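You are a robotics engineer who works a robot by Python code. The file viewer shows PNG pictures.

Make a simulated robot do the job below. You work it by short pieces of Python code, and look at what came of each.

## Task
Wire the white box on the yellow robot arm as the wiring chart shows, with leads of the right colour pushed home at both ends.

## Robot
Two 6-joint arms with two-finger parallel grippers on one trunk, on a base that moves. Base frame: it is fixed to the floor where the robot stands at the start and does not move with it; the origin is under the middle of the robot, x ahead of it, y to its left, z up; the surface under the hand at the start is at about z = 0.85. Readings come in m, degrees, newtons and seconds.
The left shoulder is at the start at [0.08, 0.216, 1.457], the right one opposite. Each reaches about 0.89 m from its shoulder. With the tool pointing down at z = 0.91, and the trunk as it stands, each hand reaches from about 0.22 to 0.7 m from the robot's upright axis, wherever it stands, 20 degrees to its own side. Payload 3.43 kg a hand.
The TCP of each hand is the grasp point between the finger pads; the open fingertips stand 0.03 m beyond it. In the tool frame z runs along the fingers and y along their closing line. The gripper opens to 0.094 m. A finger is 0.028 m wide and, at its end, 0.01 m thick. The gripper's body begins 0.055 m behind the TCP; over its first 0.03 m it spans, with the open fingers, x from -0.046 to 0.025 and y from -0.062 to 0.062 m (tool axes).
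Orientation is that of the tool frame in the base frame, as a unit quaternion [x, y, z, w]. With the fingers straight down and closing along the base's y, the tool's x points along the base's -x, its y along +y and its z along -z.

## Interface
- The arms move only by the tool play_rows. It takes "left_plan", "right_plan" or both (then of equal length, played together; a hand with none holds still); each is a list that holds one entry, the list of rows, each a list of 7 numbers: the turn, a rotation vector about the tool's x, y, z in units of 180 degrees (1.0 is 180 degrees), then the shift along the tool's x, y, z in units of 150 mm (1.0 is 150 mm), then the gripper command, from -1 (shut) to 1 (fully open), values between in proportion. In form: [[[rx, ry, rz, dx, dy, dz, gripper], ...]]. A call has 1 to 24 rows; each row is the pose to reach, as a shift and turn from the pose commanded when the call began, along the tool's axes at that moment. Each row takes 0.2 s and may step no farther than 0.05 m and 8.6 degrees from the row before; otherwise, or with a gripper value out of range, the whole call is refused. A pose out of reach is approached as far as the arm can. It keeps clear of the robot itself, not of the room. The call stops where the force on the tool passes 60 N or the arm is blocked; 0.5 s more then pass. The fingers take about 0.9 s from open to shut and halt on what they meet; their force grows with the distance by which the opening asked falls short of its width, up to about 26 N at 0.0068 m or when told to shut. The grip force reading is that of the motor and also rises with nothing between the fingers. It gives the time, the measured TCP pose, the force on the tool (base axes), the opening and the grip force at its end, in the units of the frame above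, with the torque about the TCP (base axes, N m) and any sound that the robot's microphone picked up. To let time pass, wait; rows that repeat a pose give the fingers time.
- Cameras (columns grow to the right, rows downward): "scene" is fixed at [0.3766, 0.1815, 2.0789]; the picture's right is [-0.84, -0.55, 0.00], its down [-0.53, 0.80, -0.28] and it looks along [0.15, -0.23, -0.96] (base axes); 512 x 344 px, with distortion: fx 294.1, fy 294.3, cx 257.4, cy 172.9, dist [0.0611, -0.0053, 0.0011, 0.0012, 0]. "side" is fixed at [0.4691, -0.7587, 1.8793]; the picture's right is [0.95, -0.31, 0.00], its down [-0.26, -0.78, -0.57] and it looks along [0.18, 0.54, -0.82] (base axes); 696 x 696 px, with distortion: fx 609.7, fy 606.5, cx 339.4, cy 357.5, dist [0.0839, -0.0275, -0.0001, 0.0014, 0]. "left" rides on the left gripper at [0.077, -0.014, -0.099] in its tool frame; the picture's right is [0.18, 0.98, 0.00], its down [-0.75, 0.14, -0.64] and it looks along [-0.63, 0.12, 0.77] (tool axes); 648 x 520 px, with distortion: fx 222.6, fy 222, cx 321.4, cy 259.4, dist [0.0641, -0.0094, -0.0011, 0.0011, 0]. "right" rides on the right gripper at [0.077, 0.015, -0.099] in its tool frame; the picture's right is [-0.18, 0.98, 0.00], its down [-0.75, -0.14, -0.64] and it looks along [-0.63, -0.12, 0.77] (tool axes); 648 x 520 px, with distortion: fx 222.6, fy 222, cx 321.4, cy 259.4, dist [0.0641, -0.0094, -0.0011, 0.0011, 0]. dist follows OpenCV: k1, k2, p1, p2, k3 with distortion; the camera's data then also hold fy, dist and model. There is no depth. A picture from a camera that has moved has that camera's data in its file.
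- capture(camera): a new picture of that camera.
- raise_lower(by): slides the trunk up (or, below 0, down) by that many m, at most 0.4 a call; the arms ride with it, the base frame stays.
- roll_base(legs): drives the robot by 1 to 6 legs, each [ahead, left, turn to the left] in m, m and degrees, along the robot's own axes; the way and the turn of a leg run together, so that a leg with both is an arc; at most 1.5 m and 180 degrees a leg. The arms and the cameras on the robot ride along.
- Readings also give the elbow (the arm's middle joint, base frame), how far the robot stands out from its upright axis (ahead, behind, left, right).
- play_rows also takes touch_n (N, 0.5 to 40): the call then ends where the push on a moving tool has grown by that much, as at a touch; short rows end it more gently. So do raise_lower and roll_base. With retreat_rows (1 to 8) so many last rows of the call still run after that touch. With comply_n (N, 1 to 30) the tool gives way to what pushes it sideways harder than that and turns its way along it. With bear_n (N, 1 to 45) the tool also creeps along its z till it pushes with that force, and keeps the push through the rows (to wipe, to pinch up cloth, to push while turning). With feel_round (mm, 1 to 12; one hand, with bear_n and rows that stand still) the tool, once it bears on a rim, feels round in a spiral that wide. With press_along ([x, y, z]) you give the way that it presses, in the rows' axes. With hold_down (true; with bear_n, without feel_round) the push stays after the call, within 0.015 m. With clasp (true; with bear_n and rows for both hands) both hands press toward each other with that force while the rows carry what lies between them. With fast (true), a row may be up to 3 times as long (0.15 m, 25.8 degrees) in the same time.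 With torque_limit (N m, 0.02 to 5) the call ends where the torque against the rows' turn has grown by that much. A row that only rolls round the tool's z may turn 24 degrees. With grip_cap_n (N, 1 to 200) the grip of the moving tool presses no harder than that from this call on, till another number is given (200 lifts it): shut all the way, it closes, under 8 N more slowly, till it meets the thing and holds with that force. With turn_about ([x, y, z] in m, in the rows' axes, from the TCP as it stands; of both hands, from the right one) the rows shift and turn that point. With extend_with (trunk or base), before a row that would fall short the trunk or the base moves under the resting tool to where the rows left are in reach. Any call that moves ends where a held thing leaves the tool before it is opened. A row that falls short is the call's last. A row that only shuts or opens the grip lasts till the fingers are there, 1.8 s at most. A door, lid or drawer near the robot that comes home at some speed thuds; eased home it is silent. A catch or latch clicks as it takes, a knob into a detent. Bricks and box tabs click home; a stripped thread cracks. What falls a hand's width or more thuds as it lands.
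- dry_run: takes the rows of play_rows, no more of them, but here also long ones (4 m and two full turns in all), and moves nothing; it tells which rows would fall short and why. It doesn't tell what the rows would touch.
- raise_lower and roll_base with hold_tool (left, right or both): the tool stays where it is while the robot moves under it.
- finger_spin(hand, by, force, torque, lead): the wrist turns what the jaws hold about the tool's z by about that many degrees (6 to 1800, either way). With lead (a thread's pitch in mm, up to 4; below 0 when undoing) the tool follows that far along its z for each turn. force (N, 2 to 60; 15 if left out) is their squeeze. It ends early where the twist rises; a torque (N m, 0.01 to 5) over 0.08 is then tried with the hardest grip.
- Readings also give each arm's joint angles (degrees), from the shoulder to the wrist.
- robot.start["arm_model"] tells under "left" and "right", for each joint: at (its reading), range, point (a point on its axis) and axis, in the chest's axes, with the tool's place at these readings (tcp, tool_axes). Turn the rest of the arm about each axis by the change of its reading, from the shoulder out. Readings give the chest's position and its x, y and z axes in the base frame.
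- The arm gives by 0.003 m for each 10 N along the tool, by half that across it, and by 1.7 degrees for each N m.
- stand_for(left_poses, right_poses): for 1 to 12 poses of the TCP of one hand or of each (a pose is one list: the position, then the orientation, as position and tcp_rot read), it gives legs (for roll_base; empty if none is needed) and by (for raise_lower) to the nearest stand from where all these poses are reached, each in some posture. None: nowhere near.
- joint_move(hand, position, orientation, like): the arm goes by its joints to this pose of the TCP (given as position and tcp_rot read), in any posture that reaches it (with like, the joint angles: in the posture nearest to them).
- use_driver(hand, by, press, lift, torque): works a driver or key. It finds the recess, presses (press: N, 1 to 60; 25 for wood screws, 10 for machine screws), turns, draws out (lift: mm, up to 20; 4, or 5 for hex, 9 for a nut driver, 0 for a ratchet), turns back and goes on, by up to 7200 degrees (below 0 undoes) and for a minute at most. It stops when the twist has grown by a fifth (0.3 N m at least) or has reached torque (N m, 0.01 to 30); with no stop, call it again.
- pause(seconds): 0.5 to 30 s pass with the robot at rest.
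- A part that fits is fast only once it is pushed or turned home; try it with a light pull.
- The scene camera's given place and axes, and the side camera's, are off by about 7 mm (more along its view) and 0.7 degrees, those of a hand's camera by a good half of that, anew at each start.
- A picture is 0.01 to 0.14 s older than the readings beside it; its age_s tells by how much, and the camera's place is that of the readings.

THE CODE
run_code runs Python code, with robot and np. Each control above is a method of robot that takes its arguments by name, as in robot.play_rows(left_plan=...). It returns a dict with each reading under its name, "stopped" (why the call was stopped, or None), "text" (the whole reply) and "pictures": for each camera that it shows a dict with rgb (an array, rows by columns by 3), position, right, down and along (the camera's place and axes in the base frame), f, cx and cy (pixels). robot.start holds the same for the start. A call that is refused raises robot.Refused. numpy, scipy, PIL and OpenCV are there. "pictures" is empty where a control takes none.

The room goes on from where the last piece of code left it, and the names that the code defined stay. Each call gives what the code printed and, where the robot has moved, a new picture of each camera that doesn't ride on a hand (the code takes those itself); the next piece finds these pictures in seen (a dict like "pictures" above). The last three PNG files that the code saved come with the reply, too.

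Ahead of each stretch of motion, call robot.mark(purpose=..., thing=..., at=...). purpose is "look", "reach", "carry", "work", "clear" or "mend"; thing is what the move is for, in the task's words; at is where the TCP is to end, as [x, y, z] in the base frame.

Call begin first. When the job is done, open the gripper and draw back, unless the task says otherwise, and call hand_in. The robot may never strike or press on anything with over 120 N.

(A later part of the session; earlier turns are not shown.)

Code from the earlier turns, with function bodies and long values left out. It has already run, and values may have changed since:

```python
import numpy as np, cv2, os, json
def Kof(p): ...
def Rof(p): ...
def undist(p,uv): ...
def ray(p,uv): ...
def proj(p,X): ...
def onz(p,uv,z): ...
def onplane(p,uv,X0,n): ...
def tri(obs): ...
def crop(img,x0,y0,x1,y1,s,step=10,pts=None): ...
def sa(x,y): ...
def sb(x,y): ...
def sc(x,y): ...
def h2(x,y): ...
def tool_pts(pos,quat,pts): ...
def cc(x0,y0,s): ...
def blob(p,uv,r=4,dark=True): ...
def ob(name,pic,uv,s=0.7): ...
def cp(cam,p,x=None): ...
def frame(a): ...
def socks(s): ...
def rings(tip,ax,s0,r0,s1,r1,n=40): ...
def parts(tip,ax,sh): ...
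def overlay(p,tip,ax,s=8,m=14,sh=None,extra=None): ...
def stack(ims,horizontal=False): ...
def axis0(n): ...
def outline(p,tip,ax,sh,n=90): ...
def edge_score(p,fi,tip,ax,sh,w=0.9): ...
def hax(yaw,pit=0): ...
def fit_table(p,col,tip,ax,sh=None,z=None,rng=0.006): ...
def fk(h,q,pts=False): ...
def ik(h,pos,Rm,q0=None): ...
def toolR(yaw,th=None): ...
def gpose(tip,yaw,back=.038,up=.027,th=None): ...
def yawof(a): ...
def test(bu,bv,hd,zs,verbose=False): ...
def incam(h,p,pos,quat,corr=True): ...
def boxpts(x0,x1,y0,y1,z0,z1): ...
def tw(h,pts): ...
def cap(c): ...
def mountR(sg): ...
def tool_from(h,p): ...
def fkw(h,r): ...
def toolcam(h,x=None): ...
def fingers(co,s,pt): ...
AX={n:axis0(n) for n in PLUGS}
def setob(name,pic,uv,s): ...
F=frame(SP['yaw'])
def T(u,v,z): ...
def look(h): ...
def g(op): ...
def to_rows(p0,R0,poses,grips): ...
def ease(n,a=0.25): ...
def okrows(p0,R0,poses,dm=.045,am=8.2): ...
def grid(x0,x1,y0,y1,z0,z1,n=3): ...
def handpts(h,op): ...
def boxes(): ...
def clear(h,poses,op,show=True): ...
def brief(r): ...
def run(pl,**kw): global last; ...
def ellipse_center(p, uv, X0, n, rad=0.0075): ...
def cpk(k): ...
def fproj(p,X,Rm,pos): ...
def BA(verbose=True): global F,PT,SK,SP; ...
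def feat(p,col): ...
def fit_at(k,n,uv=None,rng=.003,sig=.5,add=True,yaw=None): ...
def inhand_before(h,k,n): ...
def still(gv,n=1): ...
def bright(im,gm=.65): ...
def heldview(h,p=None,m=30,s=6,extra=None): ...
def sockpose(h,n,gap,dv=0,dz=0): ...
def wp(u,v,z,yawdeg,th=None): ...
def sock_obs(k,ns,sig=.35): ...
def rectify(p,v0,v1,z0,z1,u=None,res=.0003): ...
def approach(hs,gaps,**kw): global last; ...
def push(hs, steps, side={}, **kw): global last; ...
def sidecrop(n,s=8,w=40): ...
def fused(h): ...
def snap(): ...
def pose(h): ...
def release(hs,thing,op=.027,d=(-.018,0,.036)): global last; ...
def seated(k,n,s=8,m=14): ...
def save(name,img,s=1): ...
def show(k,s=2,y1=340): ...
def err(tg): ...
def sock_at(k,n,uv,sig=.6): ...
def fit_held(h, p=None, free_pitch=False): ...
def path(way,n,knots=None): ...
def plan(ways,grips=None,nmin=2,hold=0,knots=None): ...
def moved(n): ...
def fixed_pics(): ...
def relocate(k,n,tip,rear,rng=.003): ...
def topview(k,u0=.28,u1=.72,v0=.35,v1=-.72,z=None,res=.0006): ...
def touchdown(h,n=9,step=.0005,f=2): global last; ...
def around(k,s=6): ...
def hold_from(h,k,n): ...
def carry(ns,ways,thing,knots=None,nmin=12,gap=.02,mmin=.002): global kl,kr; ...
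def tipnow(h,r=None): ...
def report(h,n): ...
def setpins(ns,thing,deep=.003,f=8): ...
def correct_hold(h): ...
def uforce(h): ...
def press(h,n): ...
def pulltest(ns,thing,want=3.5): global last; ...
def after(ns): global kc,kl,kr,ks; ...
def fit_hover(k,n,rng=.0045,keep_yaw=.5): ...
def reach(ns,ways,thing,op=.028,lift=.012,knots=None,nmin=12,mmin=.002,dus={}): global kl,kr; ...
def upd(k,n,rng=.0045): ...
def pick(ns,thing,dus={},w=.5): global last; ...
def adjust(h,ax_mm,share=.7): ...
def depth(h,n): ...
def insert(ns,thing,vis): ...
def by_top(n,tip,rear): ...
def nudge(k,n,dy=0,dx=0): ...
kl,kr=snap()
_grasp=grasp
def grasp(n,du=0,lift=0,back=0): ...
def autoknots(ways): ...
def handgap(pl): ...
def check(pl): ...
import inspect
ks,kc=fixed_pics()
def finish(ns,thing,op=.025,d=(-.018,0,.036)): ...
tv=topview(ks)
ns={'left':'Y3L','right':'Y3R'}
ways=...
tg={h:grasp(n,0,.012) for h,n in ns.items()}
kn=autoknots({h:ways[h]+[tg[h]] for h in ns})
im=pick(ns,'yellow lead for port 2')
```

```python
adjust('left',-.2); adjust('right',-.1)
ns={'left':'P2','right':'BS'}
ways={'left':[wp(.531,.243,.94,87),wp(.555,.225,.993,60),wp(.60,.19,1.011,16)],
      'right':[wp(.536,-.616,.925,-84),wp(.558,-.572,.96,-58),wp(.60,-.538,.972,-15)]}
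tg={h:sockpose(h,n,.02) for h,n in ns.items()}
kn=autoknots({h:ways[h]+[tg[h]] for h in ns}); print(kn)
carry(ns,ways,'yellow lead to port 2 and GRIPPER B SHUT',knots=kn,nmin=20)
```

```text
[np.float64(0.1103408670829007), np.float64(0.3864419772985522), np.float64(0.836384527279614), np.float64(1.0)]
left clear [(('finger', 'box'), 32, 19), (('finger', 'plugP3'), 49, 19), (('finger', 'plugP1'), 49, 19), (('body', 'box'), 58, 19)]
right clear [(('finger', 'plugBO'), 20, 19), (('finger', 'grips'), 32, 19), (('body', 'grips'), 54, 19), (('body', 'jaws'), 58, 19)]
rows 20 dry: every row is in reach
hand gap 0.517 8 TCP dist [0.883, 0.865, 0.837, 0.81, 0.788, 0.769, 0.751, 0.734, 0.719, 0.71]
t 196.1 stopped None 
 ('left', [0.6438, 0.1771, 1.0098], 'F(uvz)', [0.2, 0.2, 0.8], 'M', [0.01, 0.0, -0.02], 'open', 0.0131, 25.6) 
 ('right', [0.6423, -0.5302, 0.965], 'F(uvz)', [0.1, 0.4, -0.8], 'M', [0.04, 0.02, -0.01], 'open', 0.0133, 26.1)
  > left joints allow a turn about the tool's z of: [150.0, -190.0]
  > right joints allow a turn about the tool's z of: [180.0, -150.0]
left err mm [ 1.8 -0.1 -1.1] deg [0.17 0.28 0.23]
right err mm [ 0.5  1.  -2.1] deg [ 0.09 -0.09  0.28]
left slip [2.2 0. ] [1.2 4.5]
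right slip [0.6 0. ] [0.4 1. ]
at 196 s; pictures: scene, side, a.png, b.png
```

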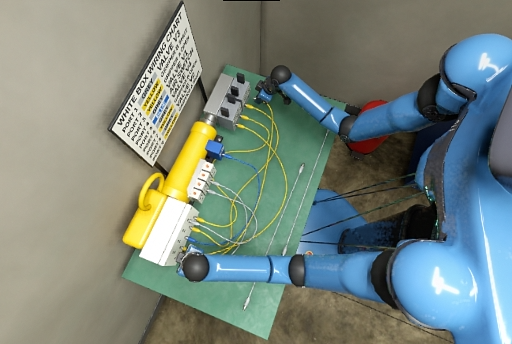

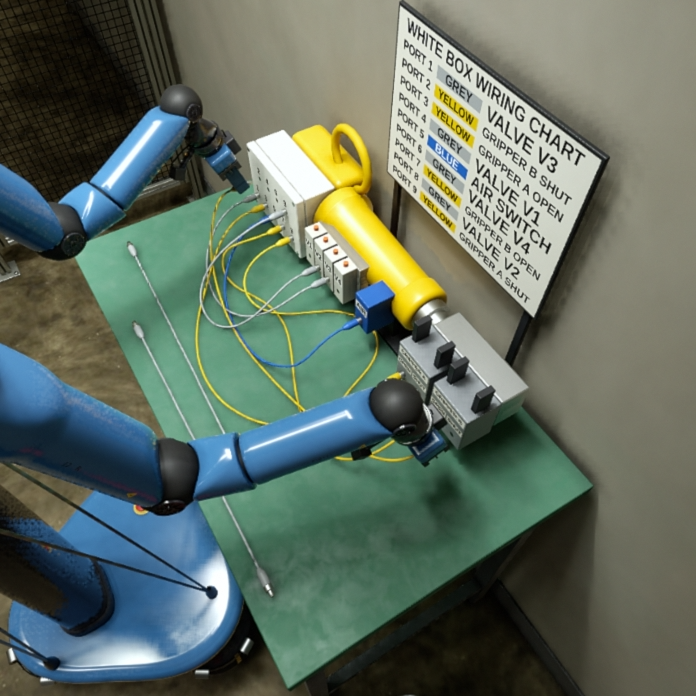

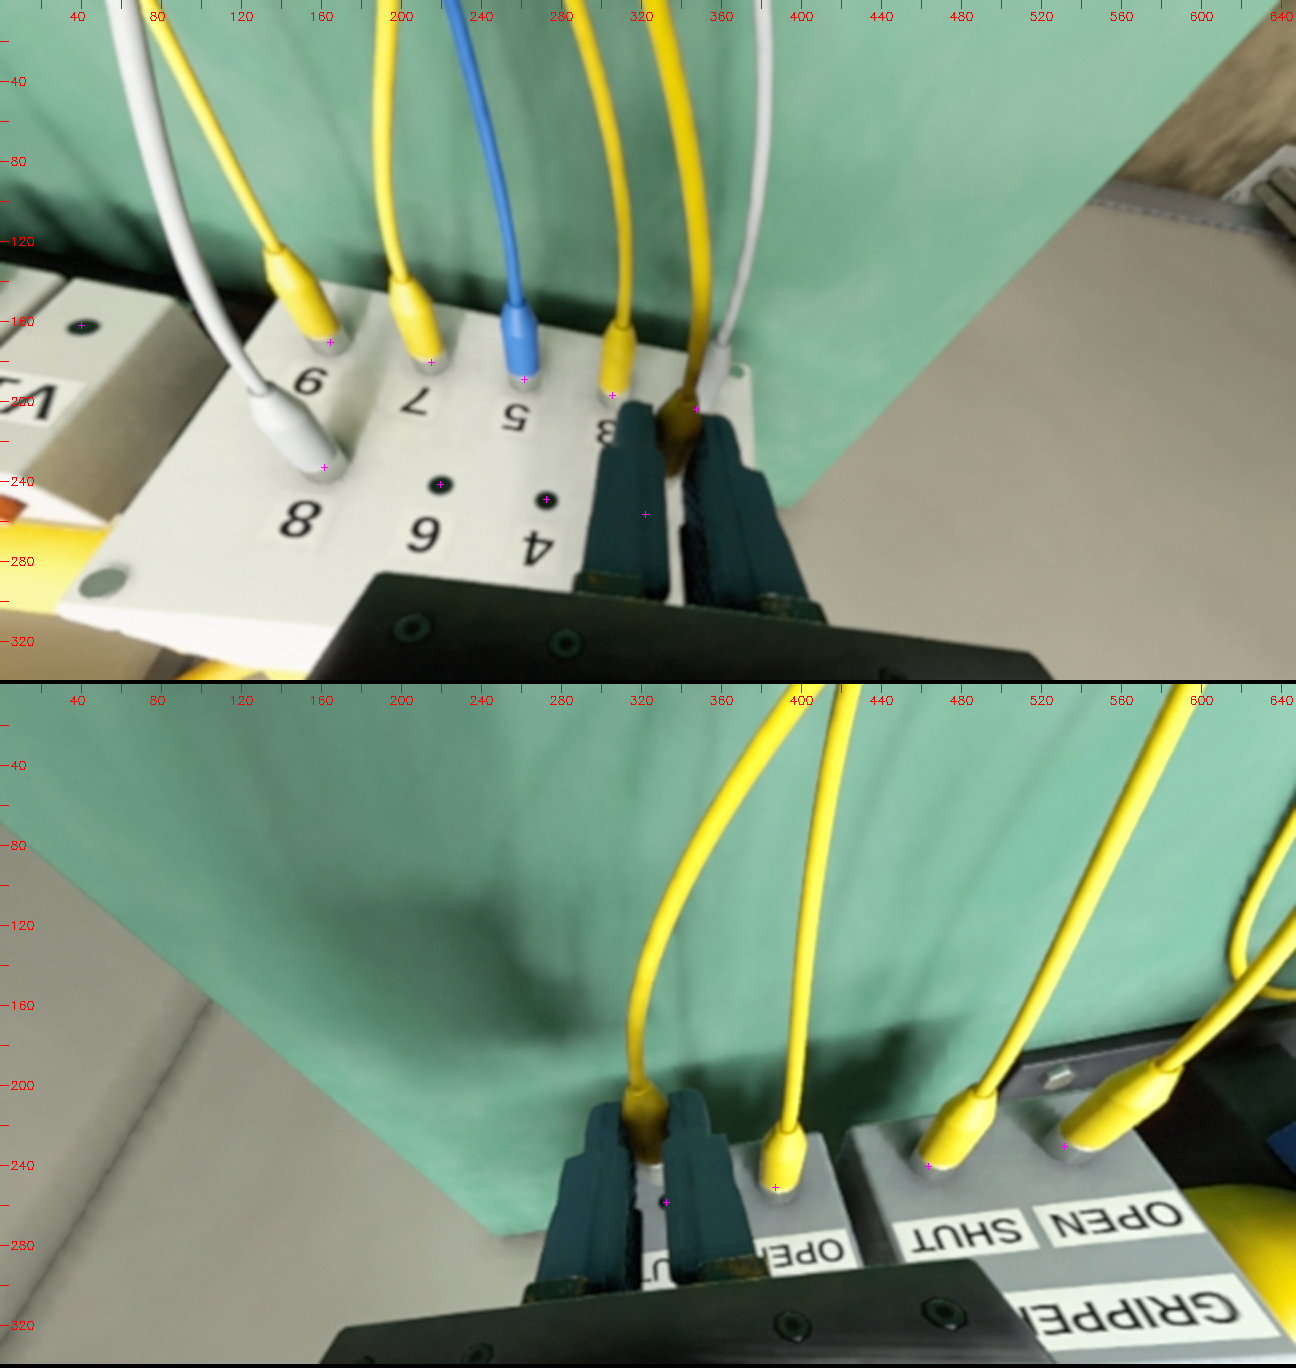

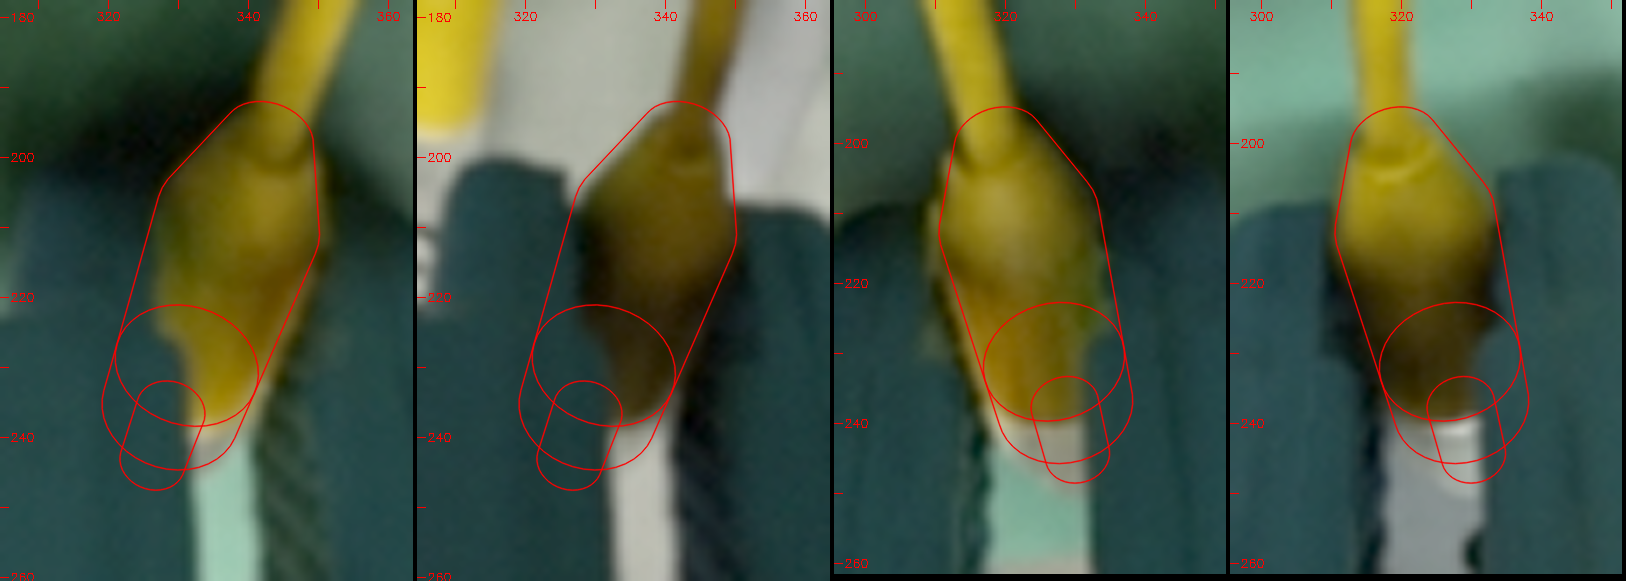

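```python
adjust('left',-.2); adjust('right',-.2)
ok=insert(ns,'yellow lead into port 2 and GRIPPER B SHUT',{'left':['V1','P6','P4'],'right':[]})
print(ok)
if ok: finish(ns,'yellow lead')
```

```text
L38 V1 dv,dz [1.  0.7] r 4.2
L38 P6 dv,dz [0.4 0.4] r 4.2
L38 P4 dv,dz [0.1 0.5] r 4.2
left P2 tip-socket mm [-18.8  -0.4  -1.5]
right BS tip-socket mm [-19.6   0.8  -2.1]
t 199.4 stopped stopped in row 12 (right hand): the force on the tool changed by as much as was asked; the commanded pose now lies on the row's line, as far along as the tool got 
 ('left', [0.6617, 0.1783, 1.0118], 'F(uvz)', [-1.7, -1.3, -0.6], 'M', [-0.03, 0.0, -0.05], 'open', 0.0131, 25.8) 
 ('right', [0.6633, -0.5304, 0.9661], 'F(uvz)', [-1.9, 1.9, -2.3], 'M', [0.07, 0.13, 0.03], 'open', 0.0133, 26.4)
  > left joints allow a turn about the tool's z of: [150.0, -190.0]
  > right joints allow a turn about the tool's z of: [180.0, -150.0]
  > stopped in row 12 (right hand): the force on the tool changed by as much as was asked; the commanded pose now lies on the row's line, as far along as the tool got
left P2 tip-socket mm [ 0.2  1.3 -0.7]
right BS tip-socket mm [ 0.9  0.8 -0.6]
NOT BOTH IN
False
at 200 s; pictures: scene, side
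```

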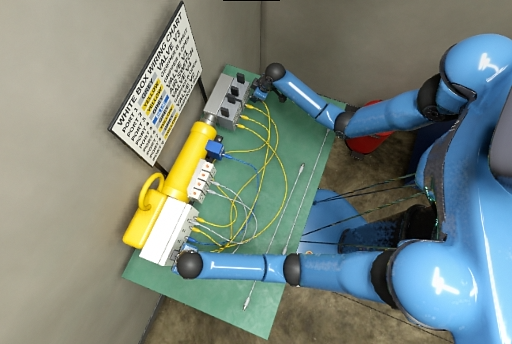

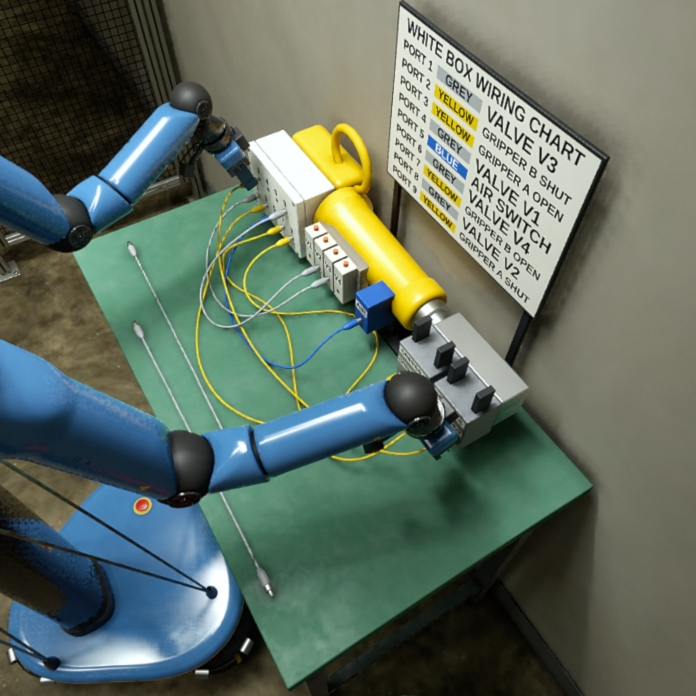

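```python
kl,kr=snap(); save('a.png',stack([show(kl),show(kr)])); save('b.png',stack([heldview(h,m=22,s=7) for h in ns],True))
```

```text
at 200 s; pictures: a.png, b.png
```

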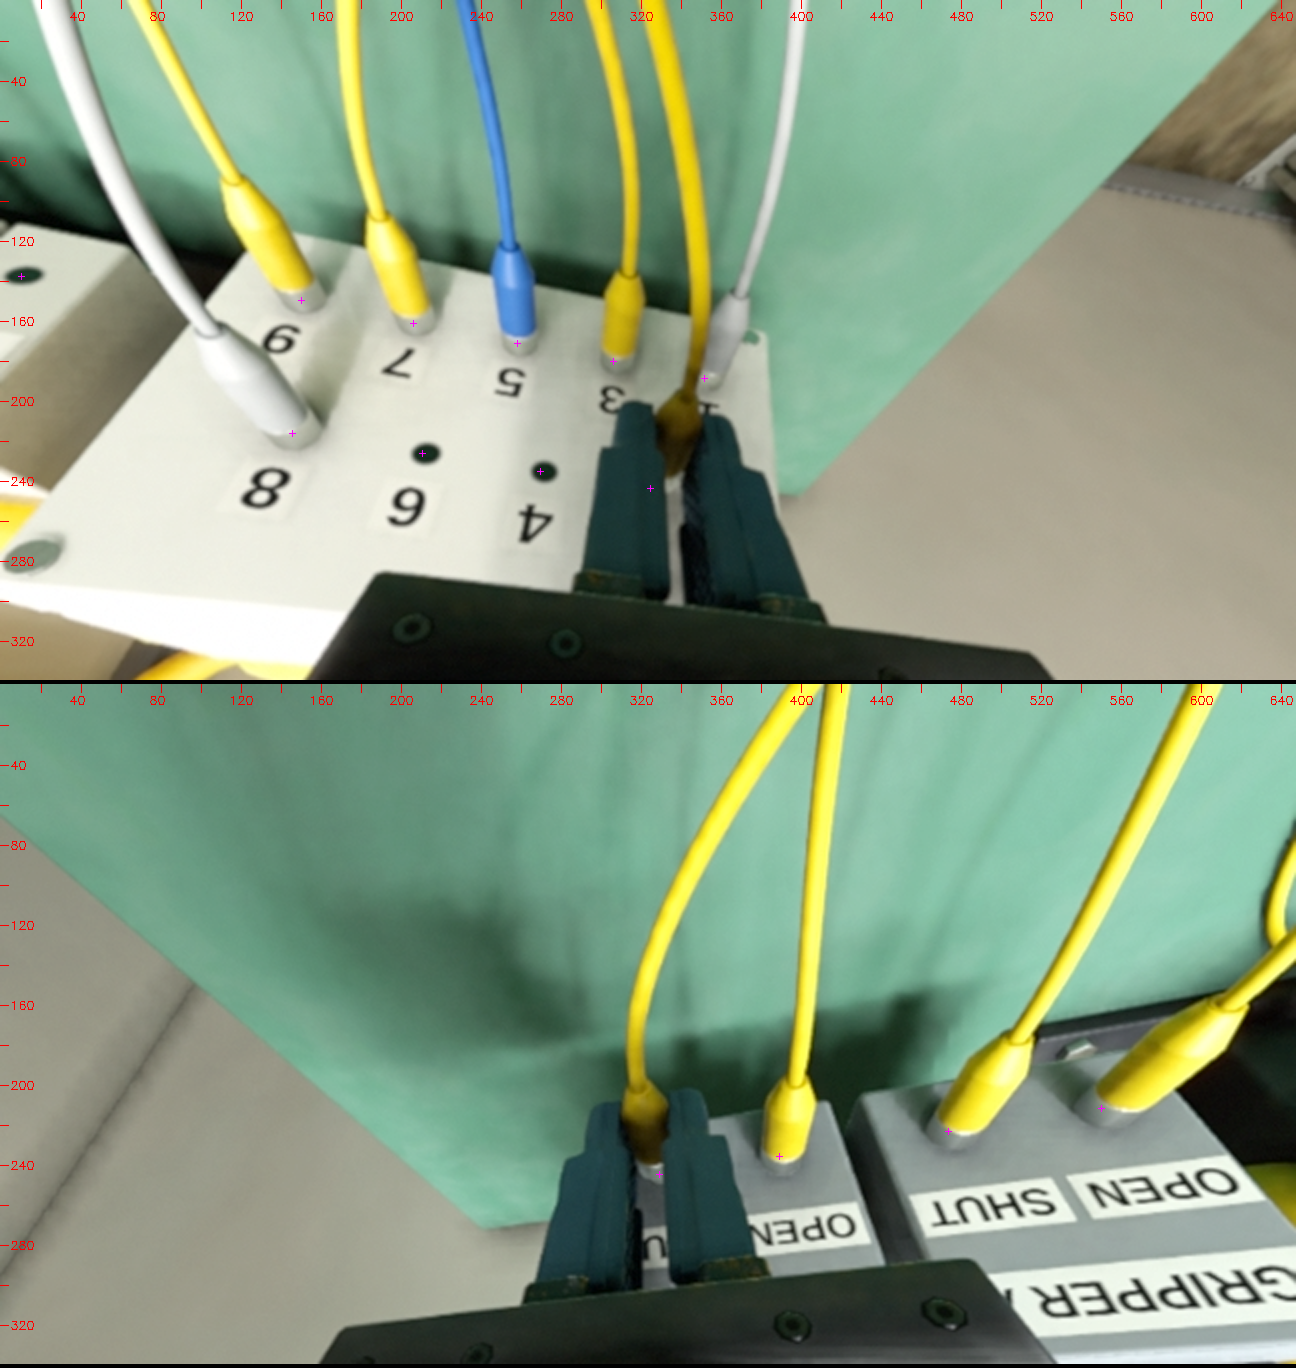

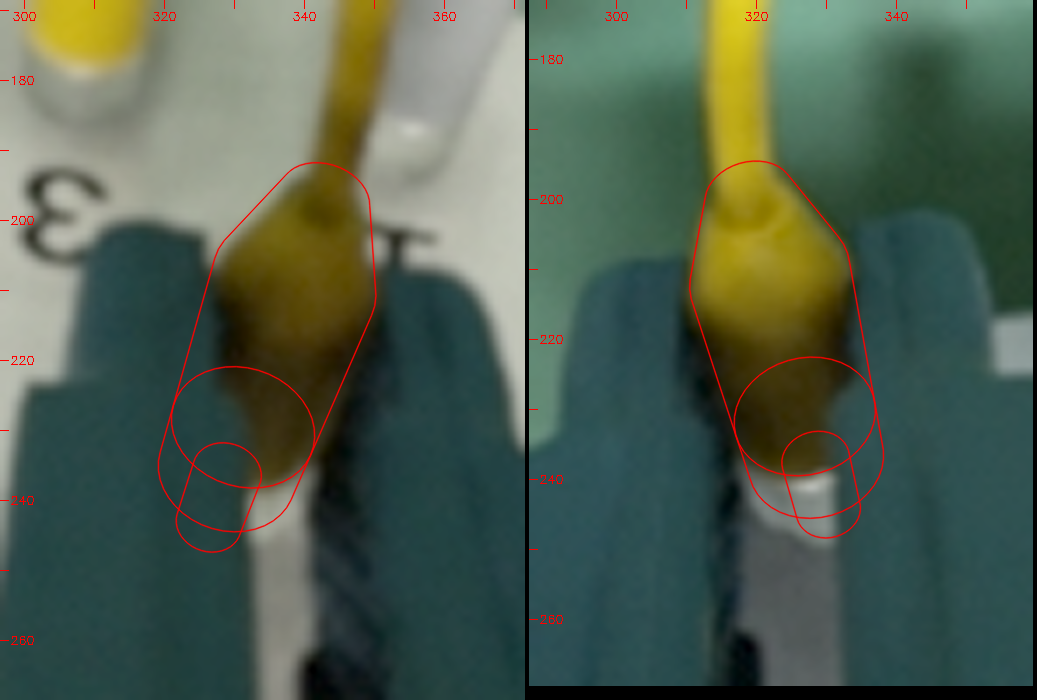

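```python
robot.mark(purpose='work',thing='yellow lead into port 2 and GRIPPER B SHUT',at=list(sockpose('left','P2',-.008)[0]))
ok=press('left','P2')
if ok: ok=press('right','BS')
print(ok)
if ok: finish(ns,'yellow lead')
```

```text
t 204.1 stopped stopped in row 19 (left hand): the force on the tool changed by as much as was asked; the commanded pose now lies on the row's line, as far along as the tool got 
 ('left', [0.6721, 0.1771, 1.0115], 'F(uvz)', [-7.8, 0.4, 0.3], 'M', [-0.05, 0.19, 0.02], 'open', 0.0131, 25.7) 
 ('right', [0.661, -0.5324, 0.9665], 'F(uvz)', [-2.1, -0.4, -1.5], 'M', [0.0, 0.01, -0.03], 'open', 0.0128, 25.9)
  > left joints allow a turn about the tool's z of: [150.0, -190.0]
  > heard: snap
  > stopped in row 19 (left hand): the force on the tool changed by as much as was asked; the commanded pose now lies on the row's line, as far along as the tool got
left P2 tip-socket mm [ 8.4  0.3 -1. ]
t 209.6 stopped stopped in row 19 (right hand): the force on the tool changed by as much as was asked; the commanded pose now lies on the row's line, as far along as the tool got 
 ('left', [0.672, 0.1783, 1.0105], 'F(uvz)', [-4.6, -1.9, 1.1], 'M', [-0.04, 0.09, 0.0], 'open', 0.0131, 26.2) 
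 ('right', [0.671, -0.5312, 0.9658], 'F(uvz)', [-4.8, 2.0, -1.2], 'M', [-0.01, 0.12, 0.02], 'open', 0.0128, 26.0)
  > right joints allow a turn about the tool's z of: [180.0, -150.0]
  > heard: snap
  > stopped in row 19 (right hand): the force on the tool changed by as much as was asked; the commanded pose now lies on the row's line, as far along as the tool got
right BS tip-socket mm [ 9.3  0.  -1.2]
True
t 211.0 stopped None 
 ('left', [0.6717, 0.1782, 1.0102], 'F(uvz)', [3.9, -0.6, 3.5], 'M', [0.05, -0.16, 0.02], 'open', 0.0131, 25.8) 
 ('right', [0.6703, -0.5309, 0.9657], 'F(uvz)', [5.1, 3.0, -1.4], 'M', [0.09, -0.04, 0.03], 'open', 0.0128, 26.1)
  > left joints allow a turn about the tool's z of: [150.0, -190.0]
  > right joints allow a turn about the tool's z of: [180.0, -150.0]
left came back -0.1 mm at 3.9 N
right came back 0.8 mm at 5.1 N
t 213.6 stopped None 
 ('left', [0.6511, 0.176, 1.046], 'F(uvz)', [1.4, 0.2, 0.1], 'M', [0.02, 0.0, -0.05], 'open', 0.0252, 0.2) 
 ('right', [0.6494, -0.5312, 1.0024], 'F(uvz)', [1.4, 0.1, 0.0], 'M', [0.0, -0.01, -0.02], 'open', 0.0249, 0.1)
  > left joints allow a turn about the tool's z of: [150.0, -190.0]
  > right joints allow a turn about the tool's z of: [180.0, -150.0]
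at 214 s; pictures: scene, side, a.png, b.png, c.png
```

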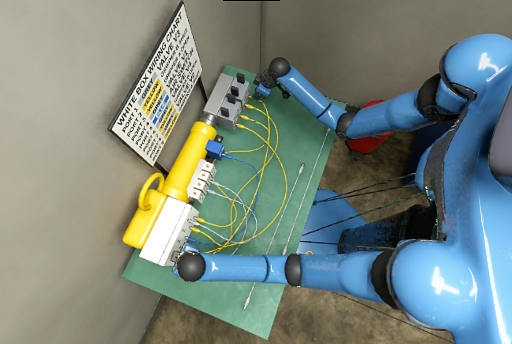

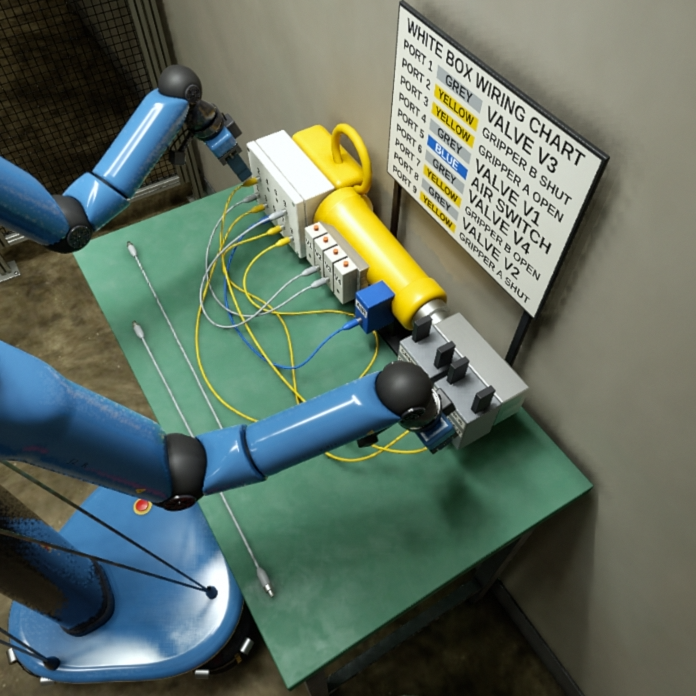

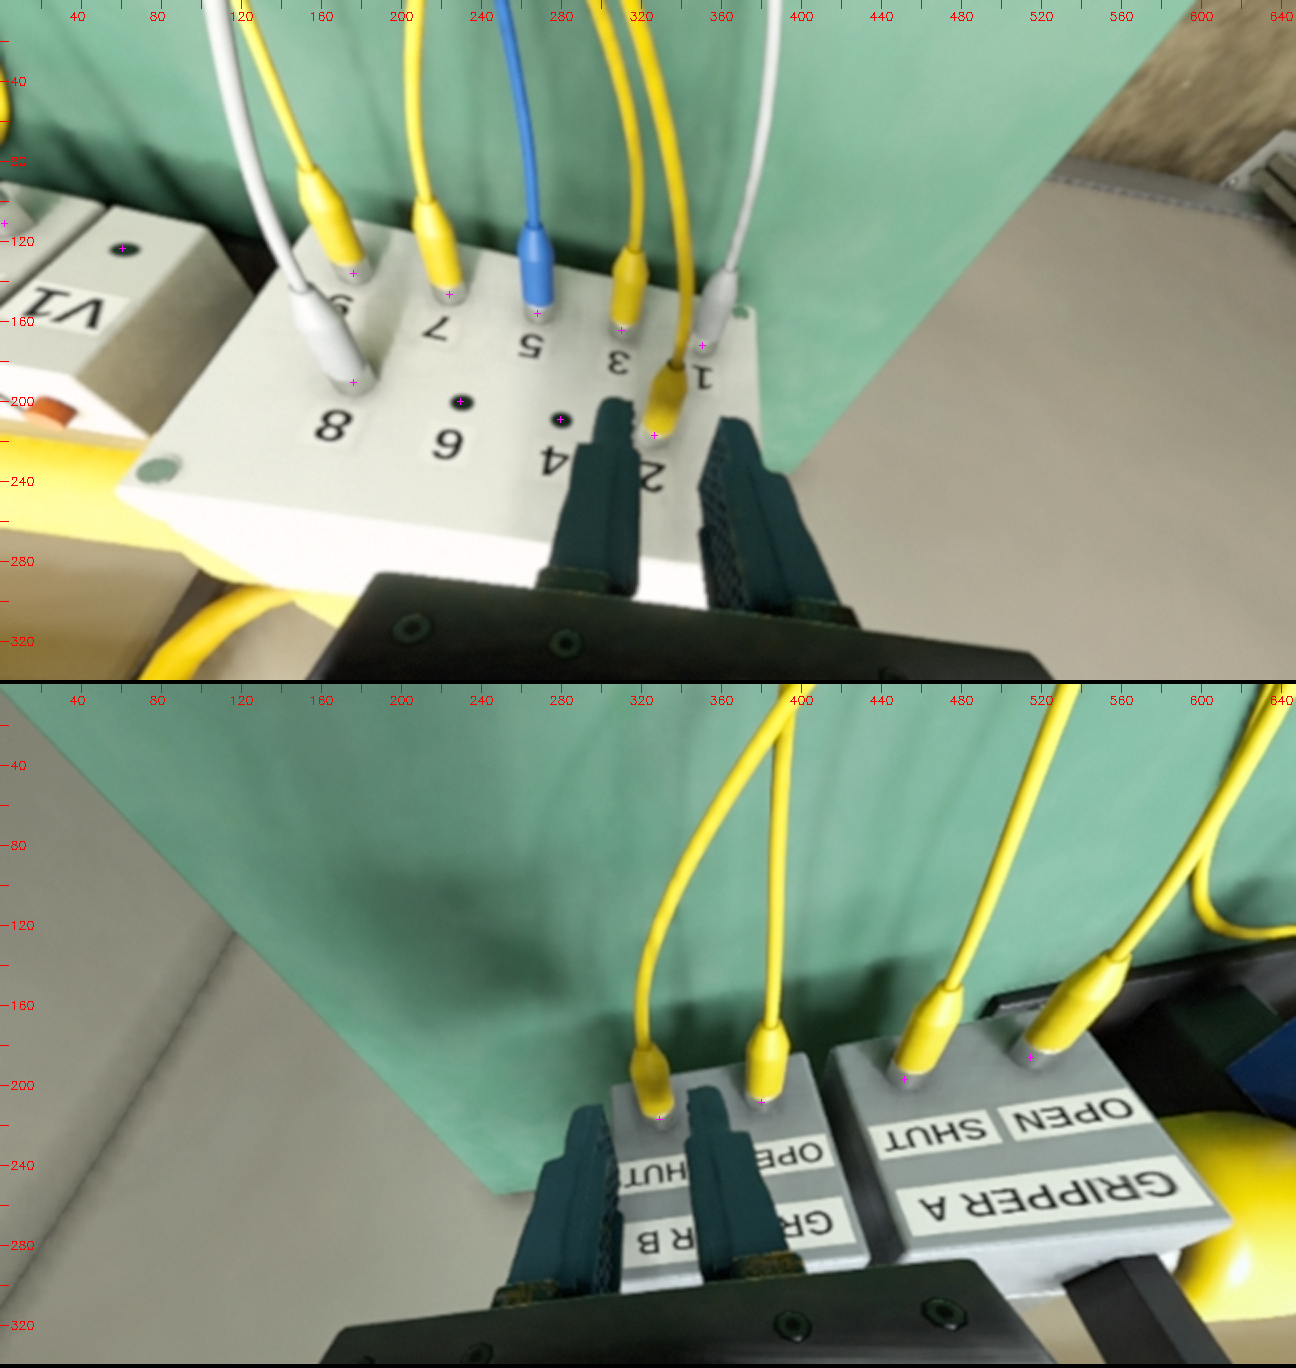

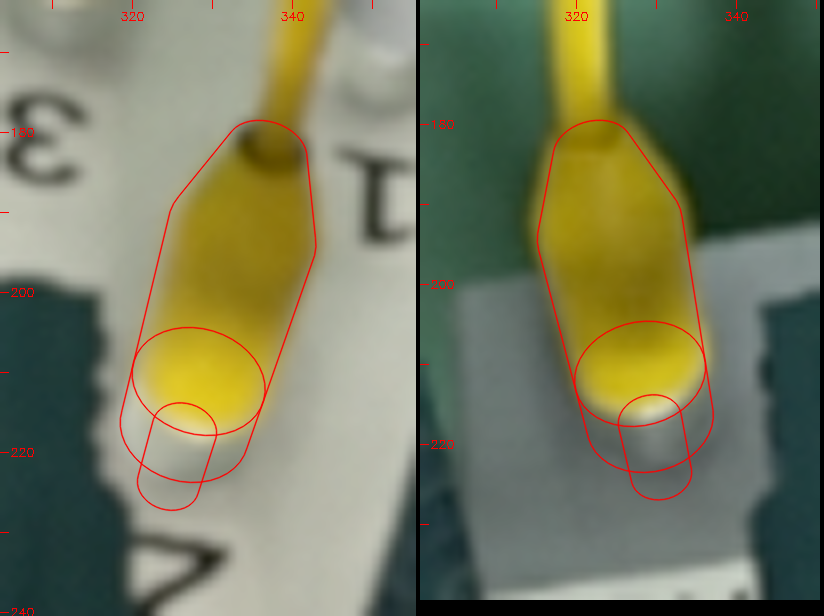

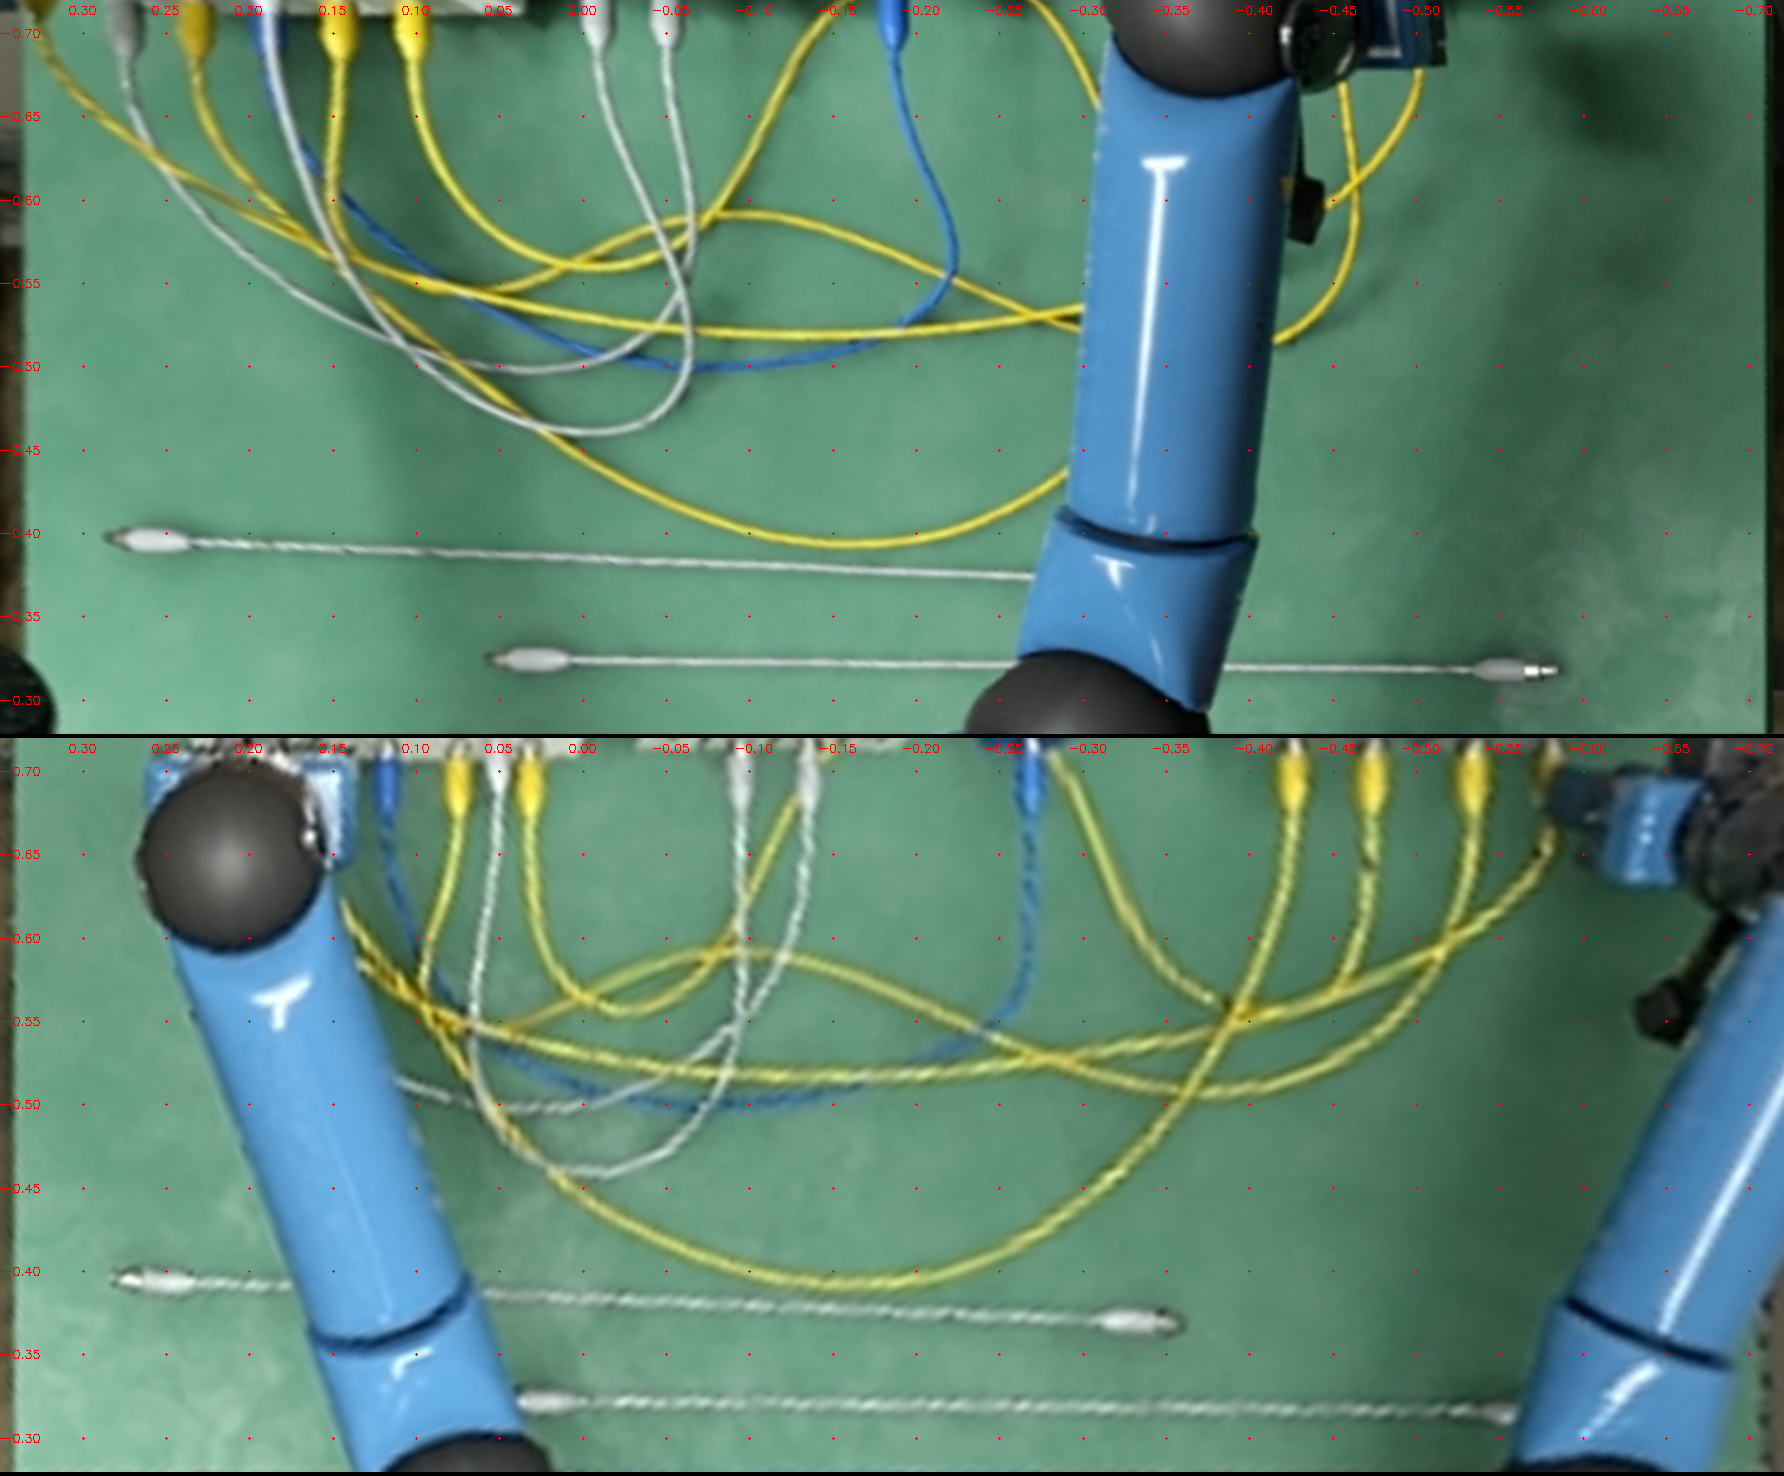

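```python
ns={'left':'G3L','right':'G3R'}
ways={'left':[wp(.535,.21,1.035,33),wp(.435,.237,.982,72),grasp('G3L',0,.05,.003)],'right':[wp(.53,-.44,1.003,-35),wp(.415,-.345,.972,-75),grasp('G3R',0,.05,.004)]}
tg={h:grasp(n,0,.012) for h,n in ns.items()}
kn=autoknots({h:ways[h]+[tg[h]] for h in ns}); print(kn)
reach(ns,ways,'grey lead for port 6',op=.026,knots=kn,nmin=18)
```

```text
[np.float64(0.3514654382632425), np.float64(0.7522329484299448), np.float64(0.9282188825222203), np.float64(1.0)]
left clear [(('finger', 'plugP2'), 25, 0), (('finger', 'box'), 28, 0), (('body', 'box'), 75, 0), (('finger', 'plugP3'), 81, 0)]
right clear [(('finger', 'plugBS'), 27, 0), (('finger', 'plugBO'), 28, 0), (('finger', 'grips'), 29, 0), (('finger', 'jaws'), 48, 0)]
rows 18 dry: every row is in reach
hand gap 0.268 15 TCP dist [0.707, 0.692, 0.67, 0.648, 0.624, 0.601, 0.581, 0.561, 0.565]
t 217.8 stopped None 
 ('left', [0.3958, 0.2462, 0.8953], 'F(uvz)', [-0.1, -0.7, -0.1], 'M', [0.01, 0.0, 0.0], 'open', 0.0262, 0.1) 
 ('right', [0.372, -0.3219, 0.8947], 'F(uvz)', [-0.6, 0.9, -0.2], 'M', [-0.02, -0.01, -0.02], 'open', 0.0261, 0.0)
  > left joints allow a turn about the tool's z of: [230.0, -110.0]
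  > right joints allow a turn about the tool's z of: [50.0, -290.0]
left err mm [-0.6 -0.   0.9] deg [-0.08  0.1   0.  ]
right err mm [ 0.3 -0.3 -0.1] deg [-0.2   0.07 -0.22]
L42 G3L d [-0.2 -0.3 -1.9] yaw 86.8 was 88.0 0.19
R42 G3R d [-2.5 -1.8 -1.9] yaw -94.6 was -92.6 0.13
at 218 s; pictures: scene, side, a.png, b.png
```

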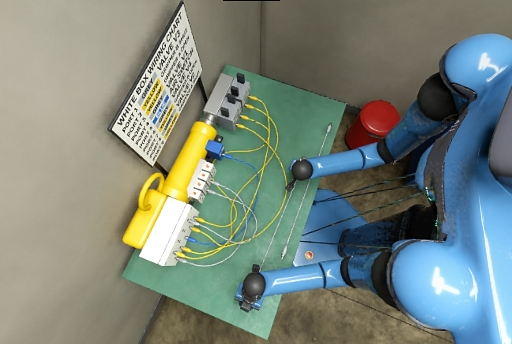

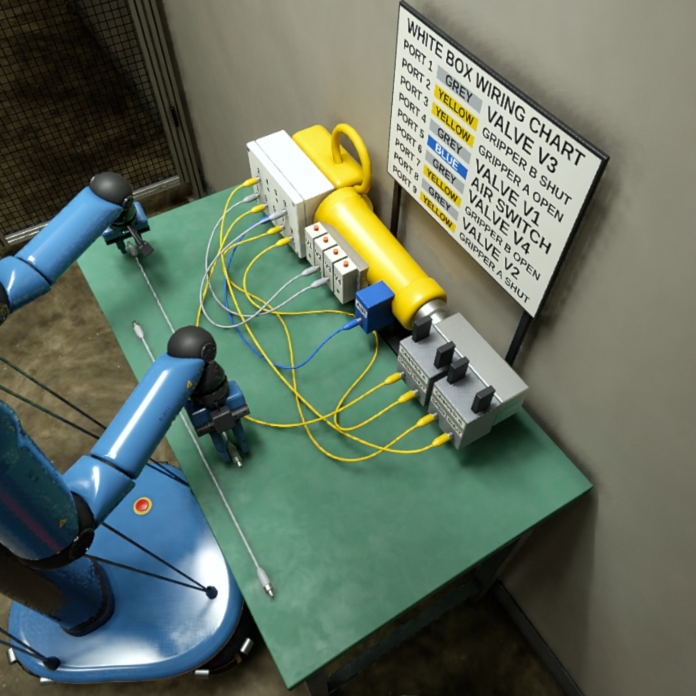

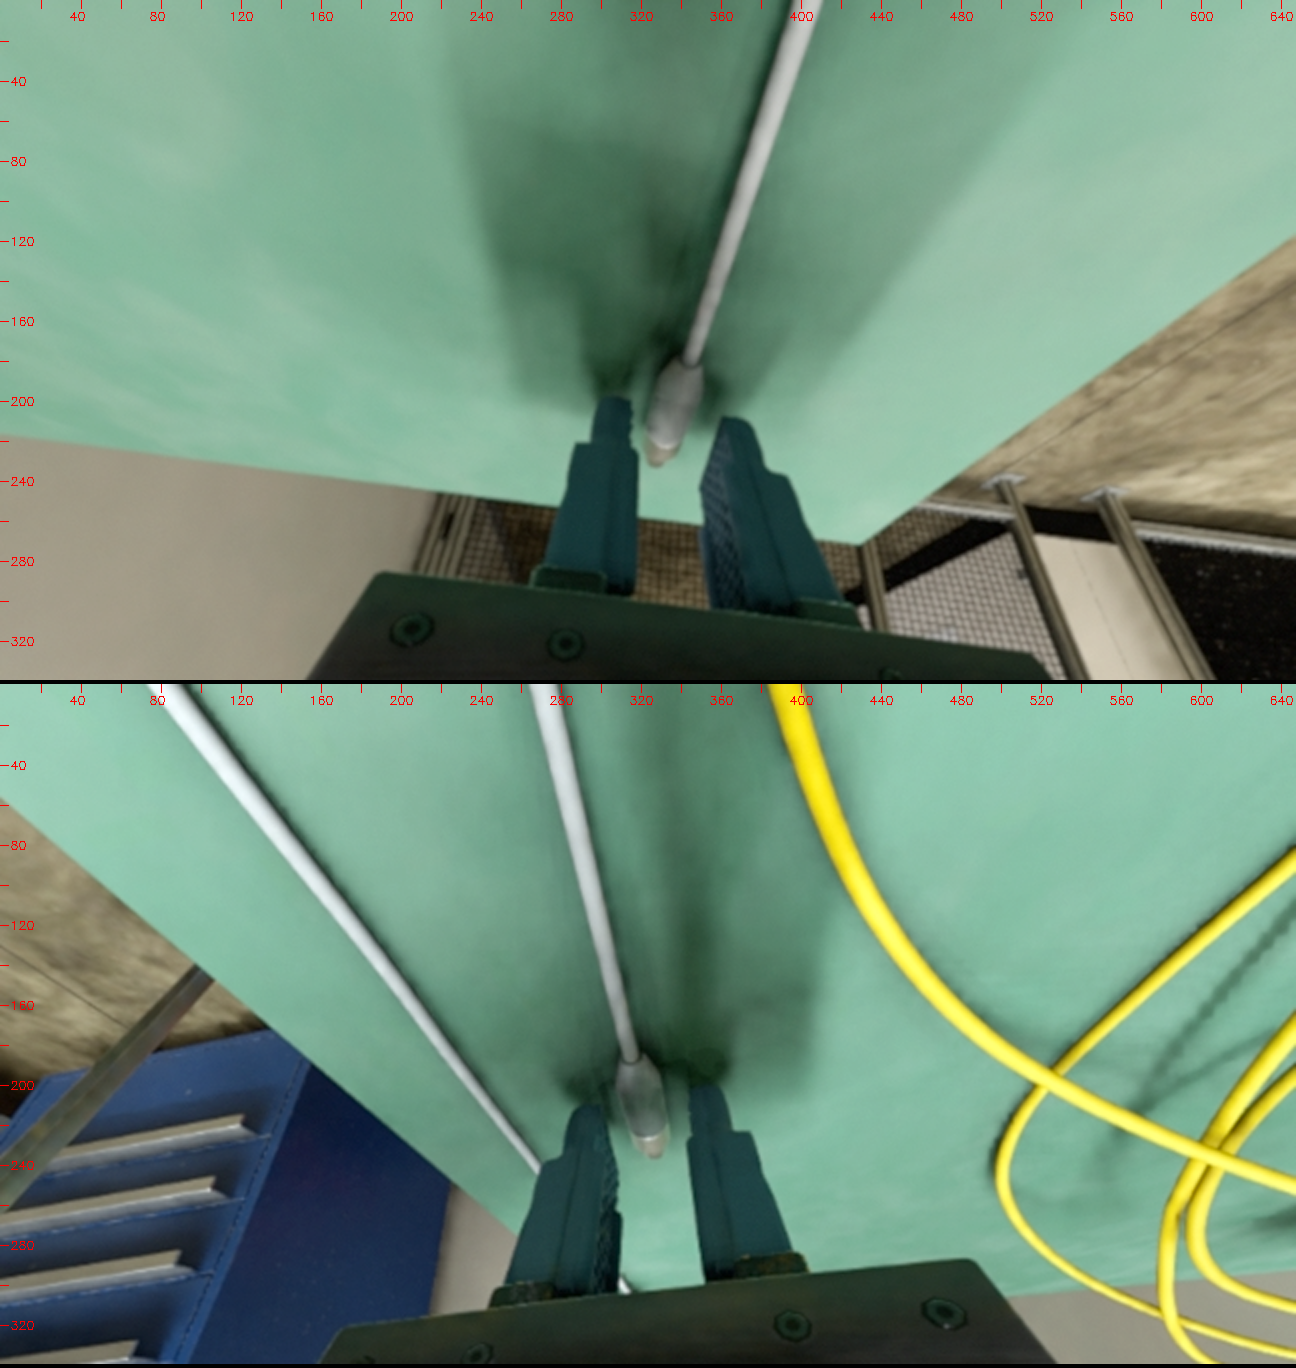

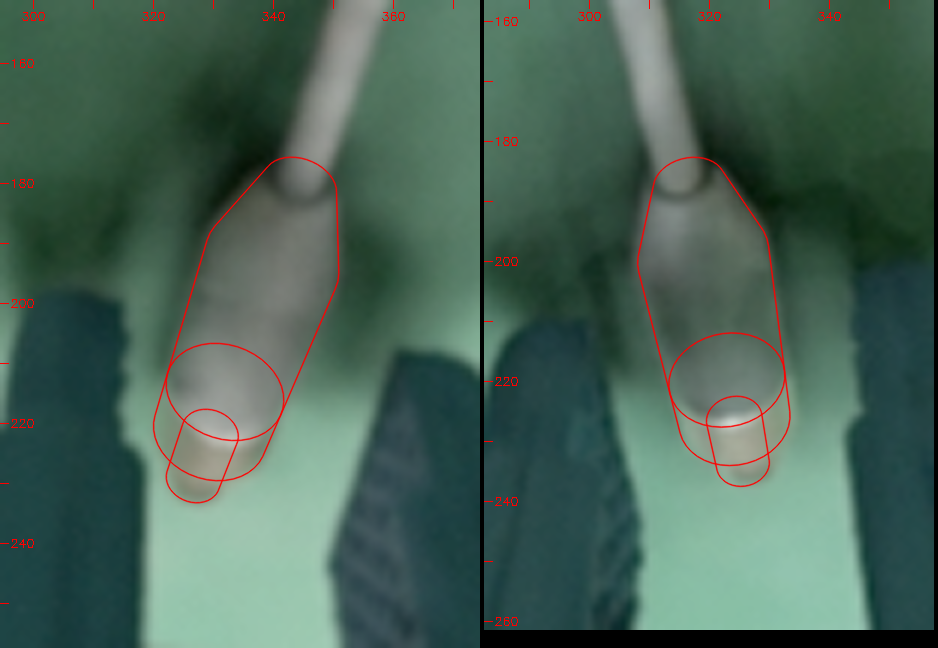

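```python
nudge(kl,'G3L',-.7,.3); nudge(kr,'G3R',-1.5,-.3)
im=pick(ns,'grey lead for port 6'); save('a.png',im)
```

```text
nudged [-0.1 -0.7  0. ]
nudged [0.1 1.5 0. ]
left clear [(('body', 'plugP1'), 217, 0), (('body', 'plugP2'), 218, 0), (('body', 'plugP3'), 220, 3), (('body', 'plugP5'), 228, 3)]
right clear [(('body', 'plugAIR'), 237, 0), (('cam', 'plugAIR'), 244, 0), (('body', 'plugAO'), 245, 0), (('cam', 'plugV3'), 246, 0)]
t 219.6 stopped None 
 ('left', [0.3949, 0.2455, 0.8834], 'F(uvz)', [-0.7, -0.8, 3.8], 'M', [-0.05, 0.0, 0.0], 'open', 0.0136, 25.9) 
 ('right', [0.3727, -0.3217, 0.8821], 'F(uvz)', [-0.6, -0.2, 3.5], 'M', [0.04, 0.01, 0.05], 'open', 0.0134, 26.0)
  > left joints allow a turn about the tool's z of: [230.0, -110.0]
  > right joints allow a turn about the tool's z of: [40.0, -290.0]
left z 0.8834 ahead by pose 35.3 below 26.0 picture axial -1.8 0.09 free [-2. -6.]
right z 0.8829 ahead by pose 36.5 below 25.7 picture axial 2.2 0.08 free [ 1.4 -6. ]
at 220 s; pictures: scene, side, a.png
```

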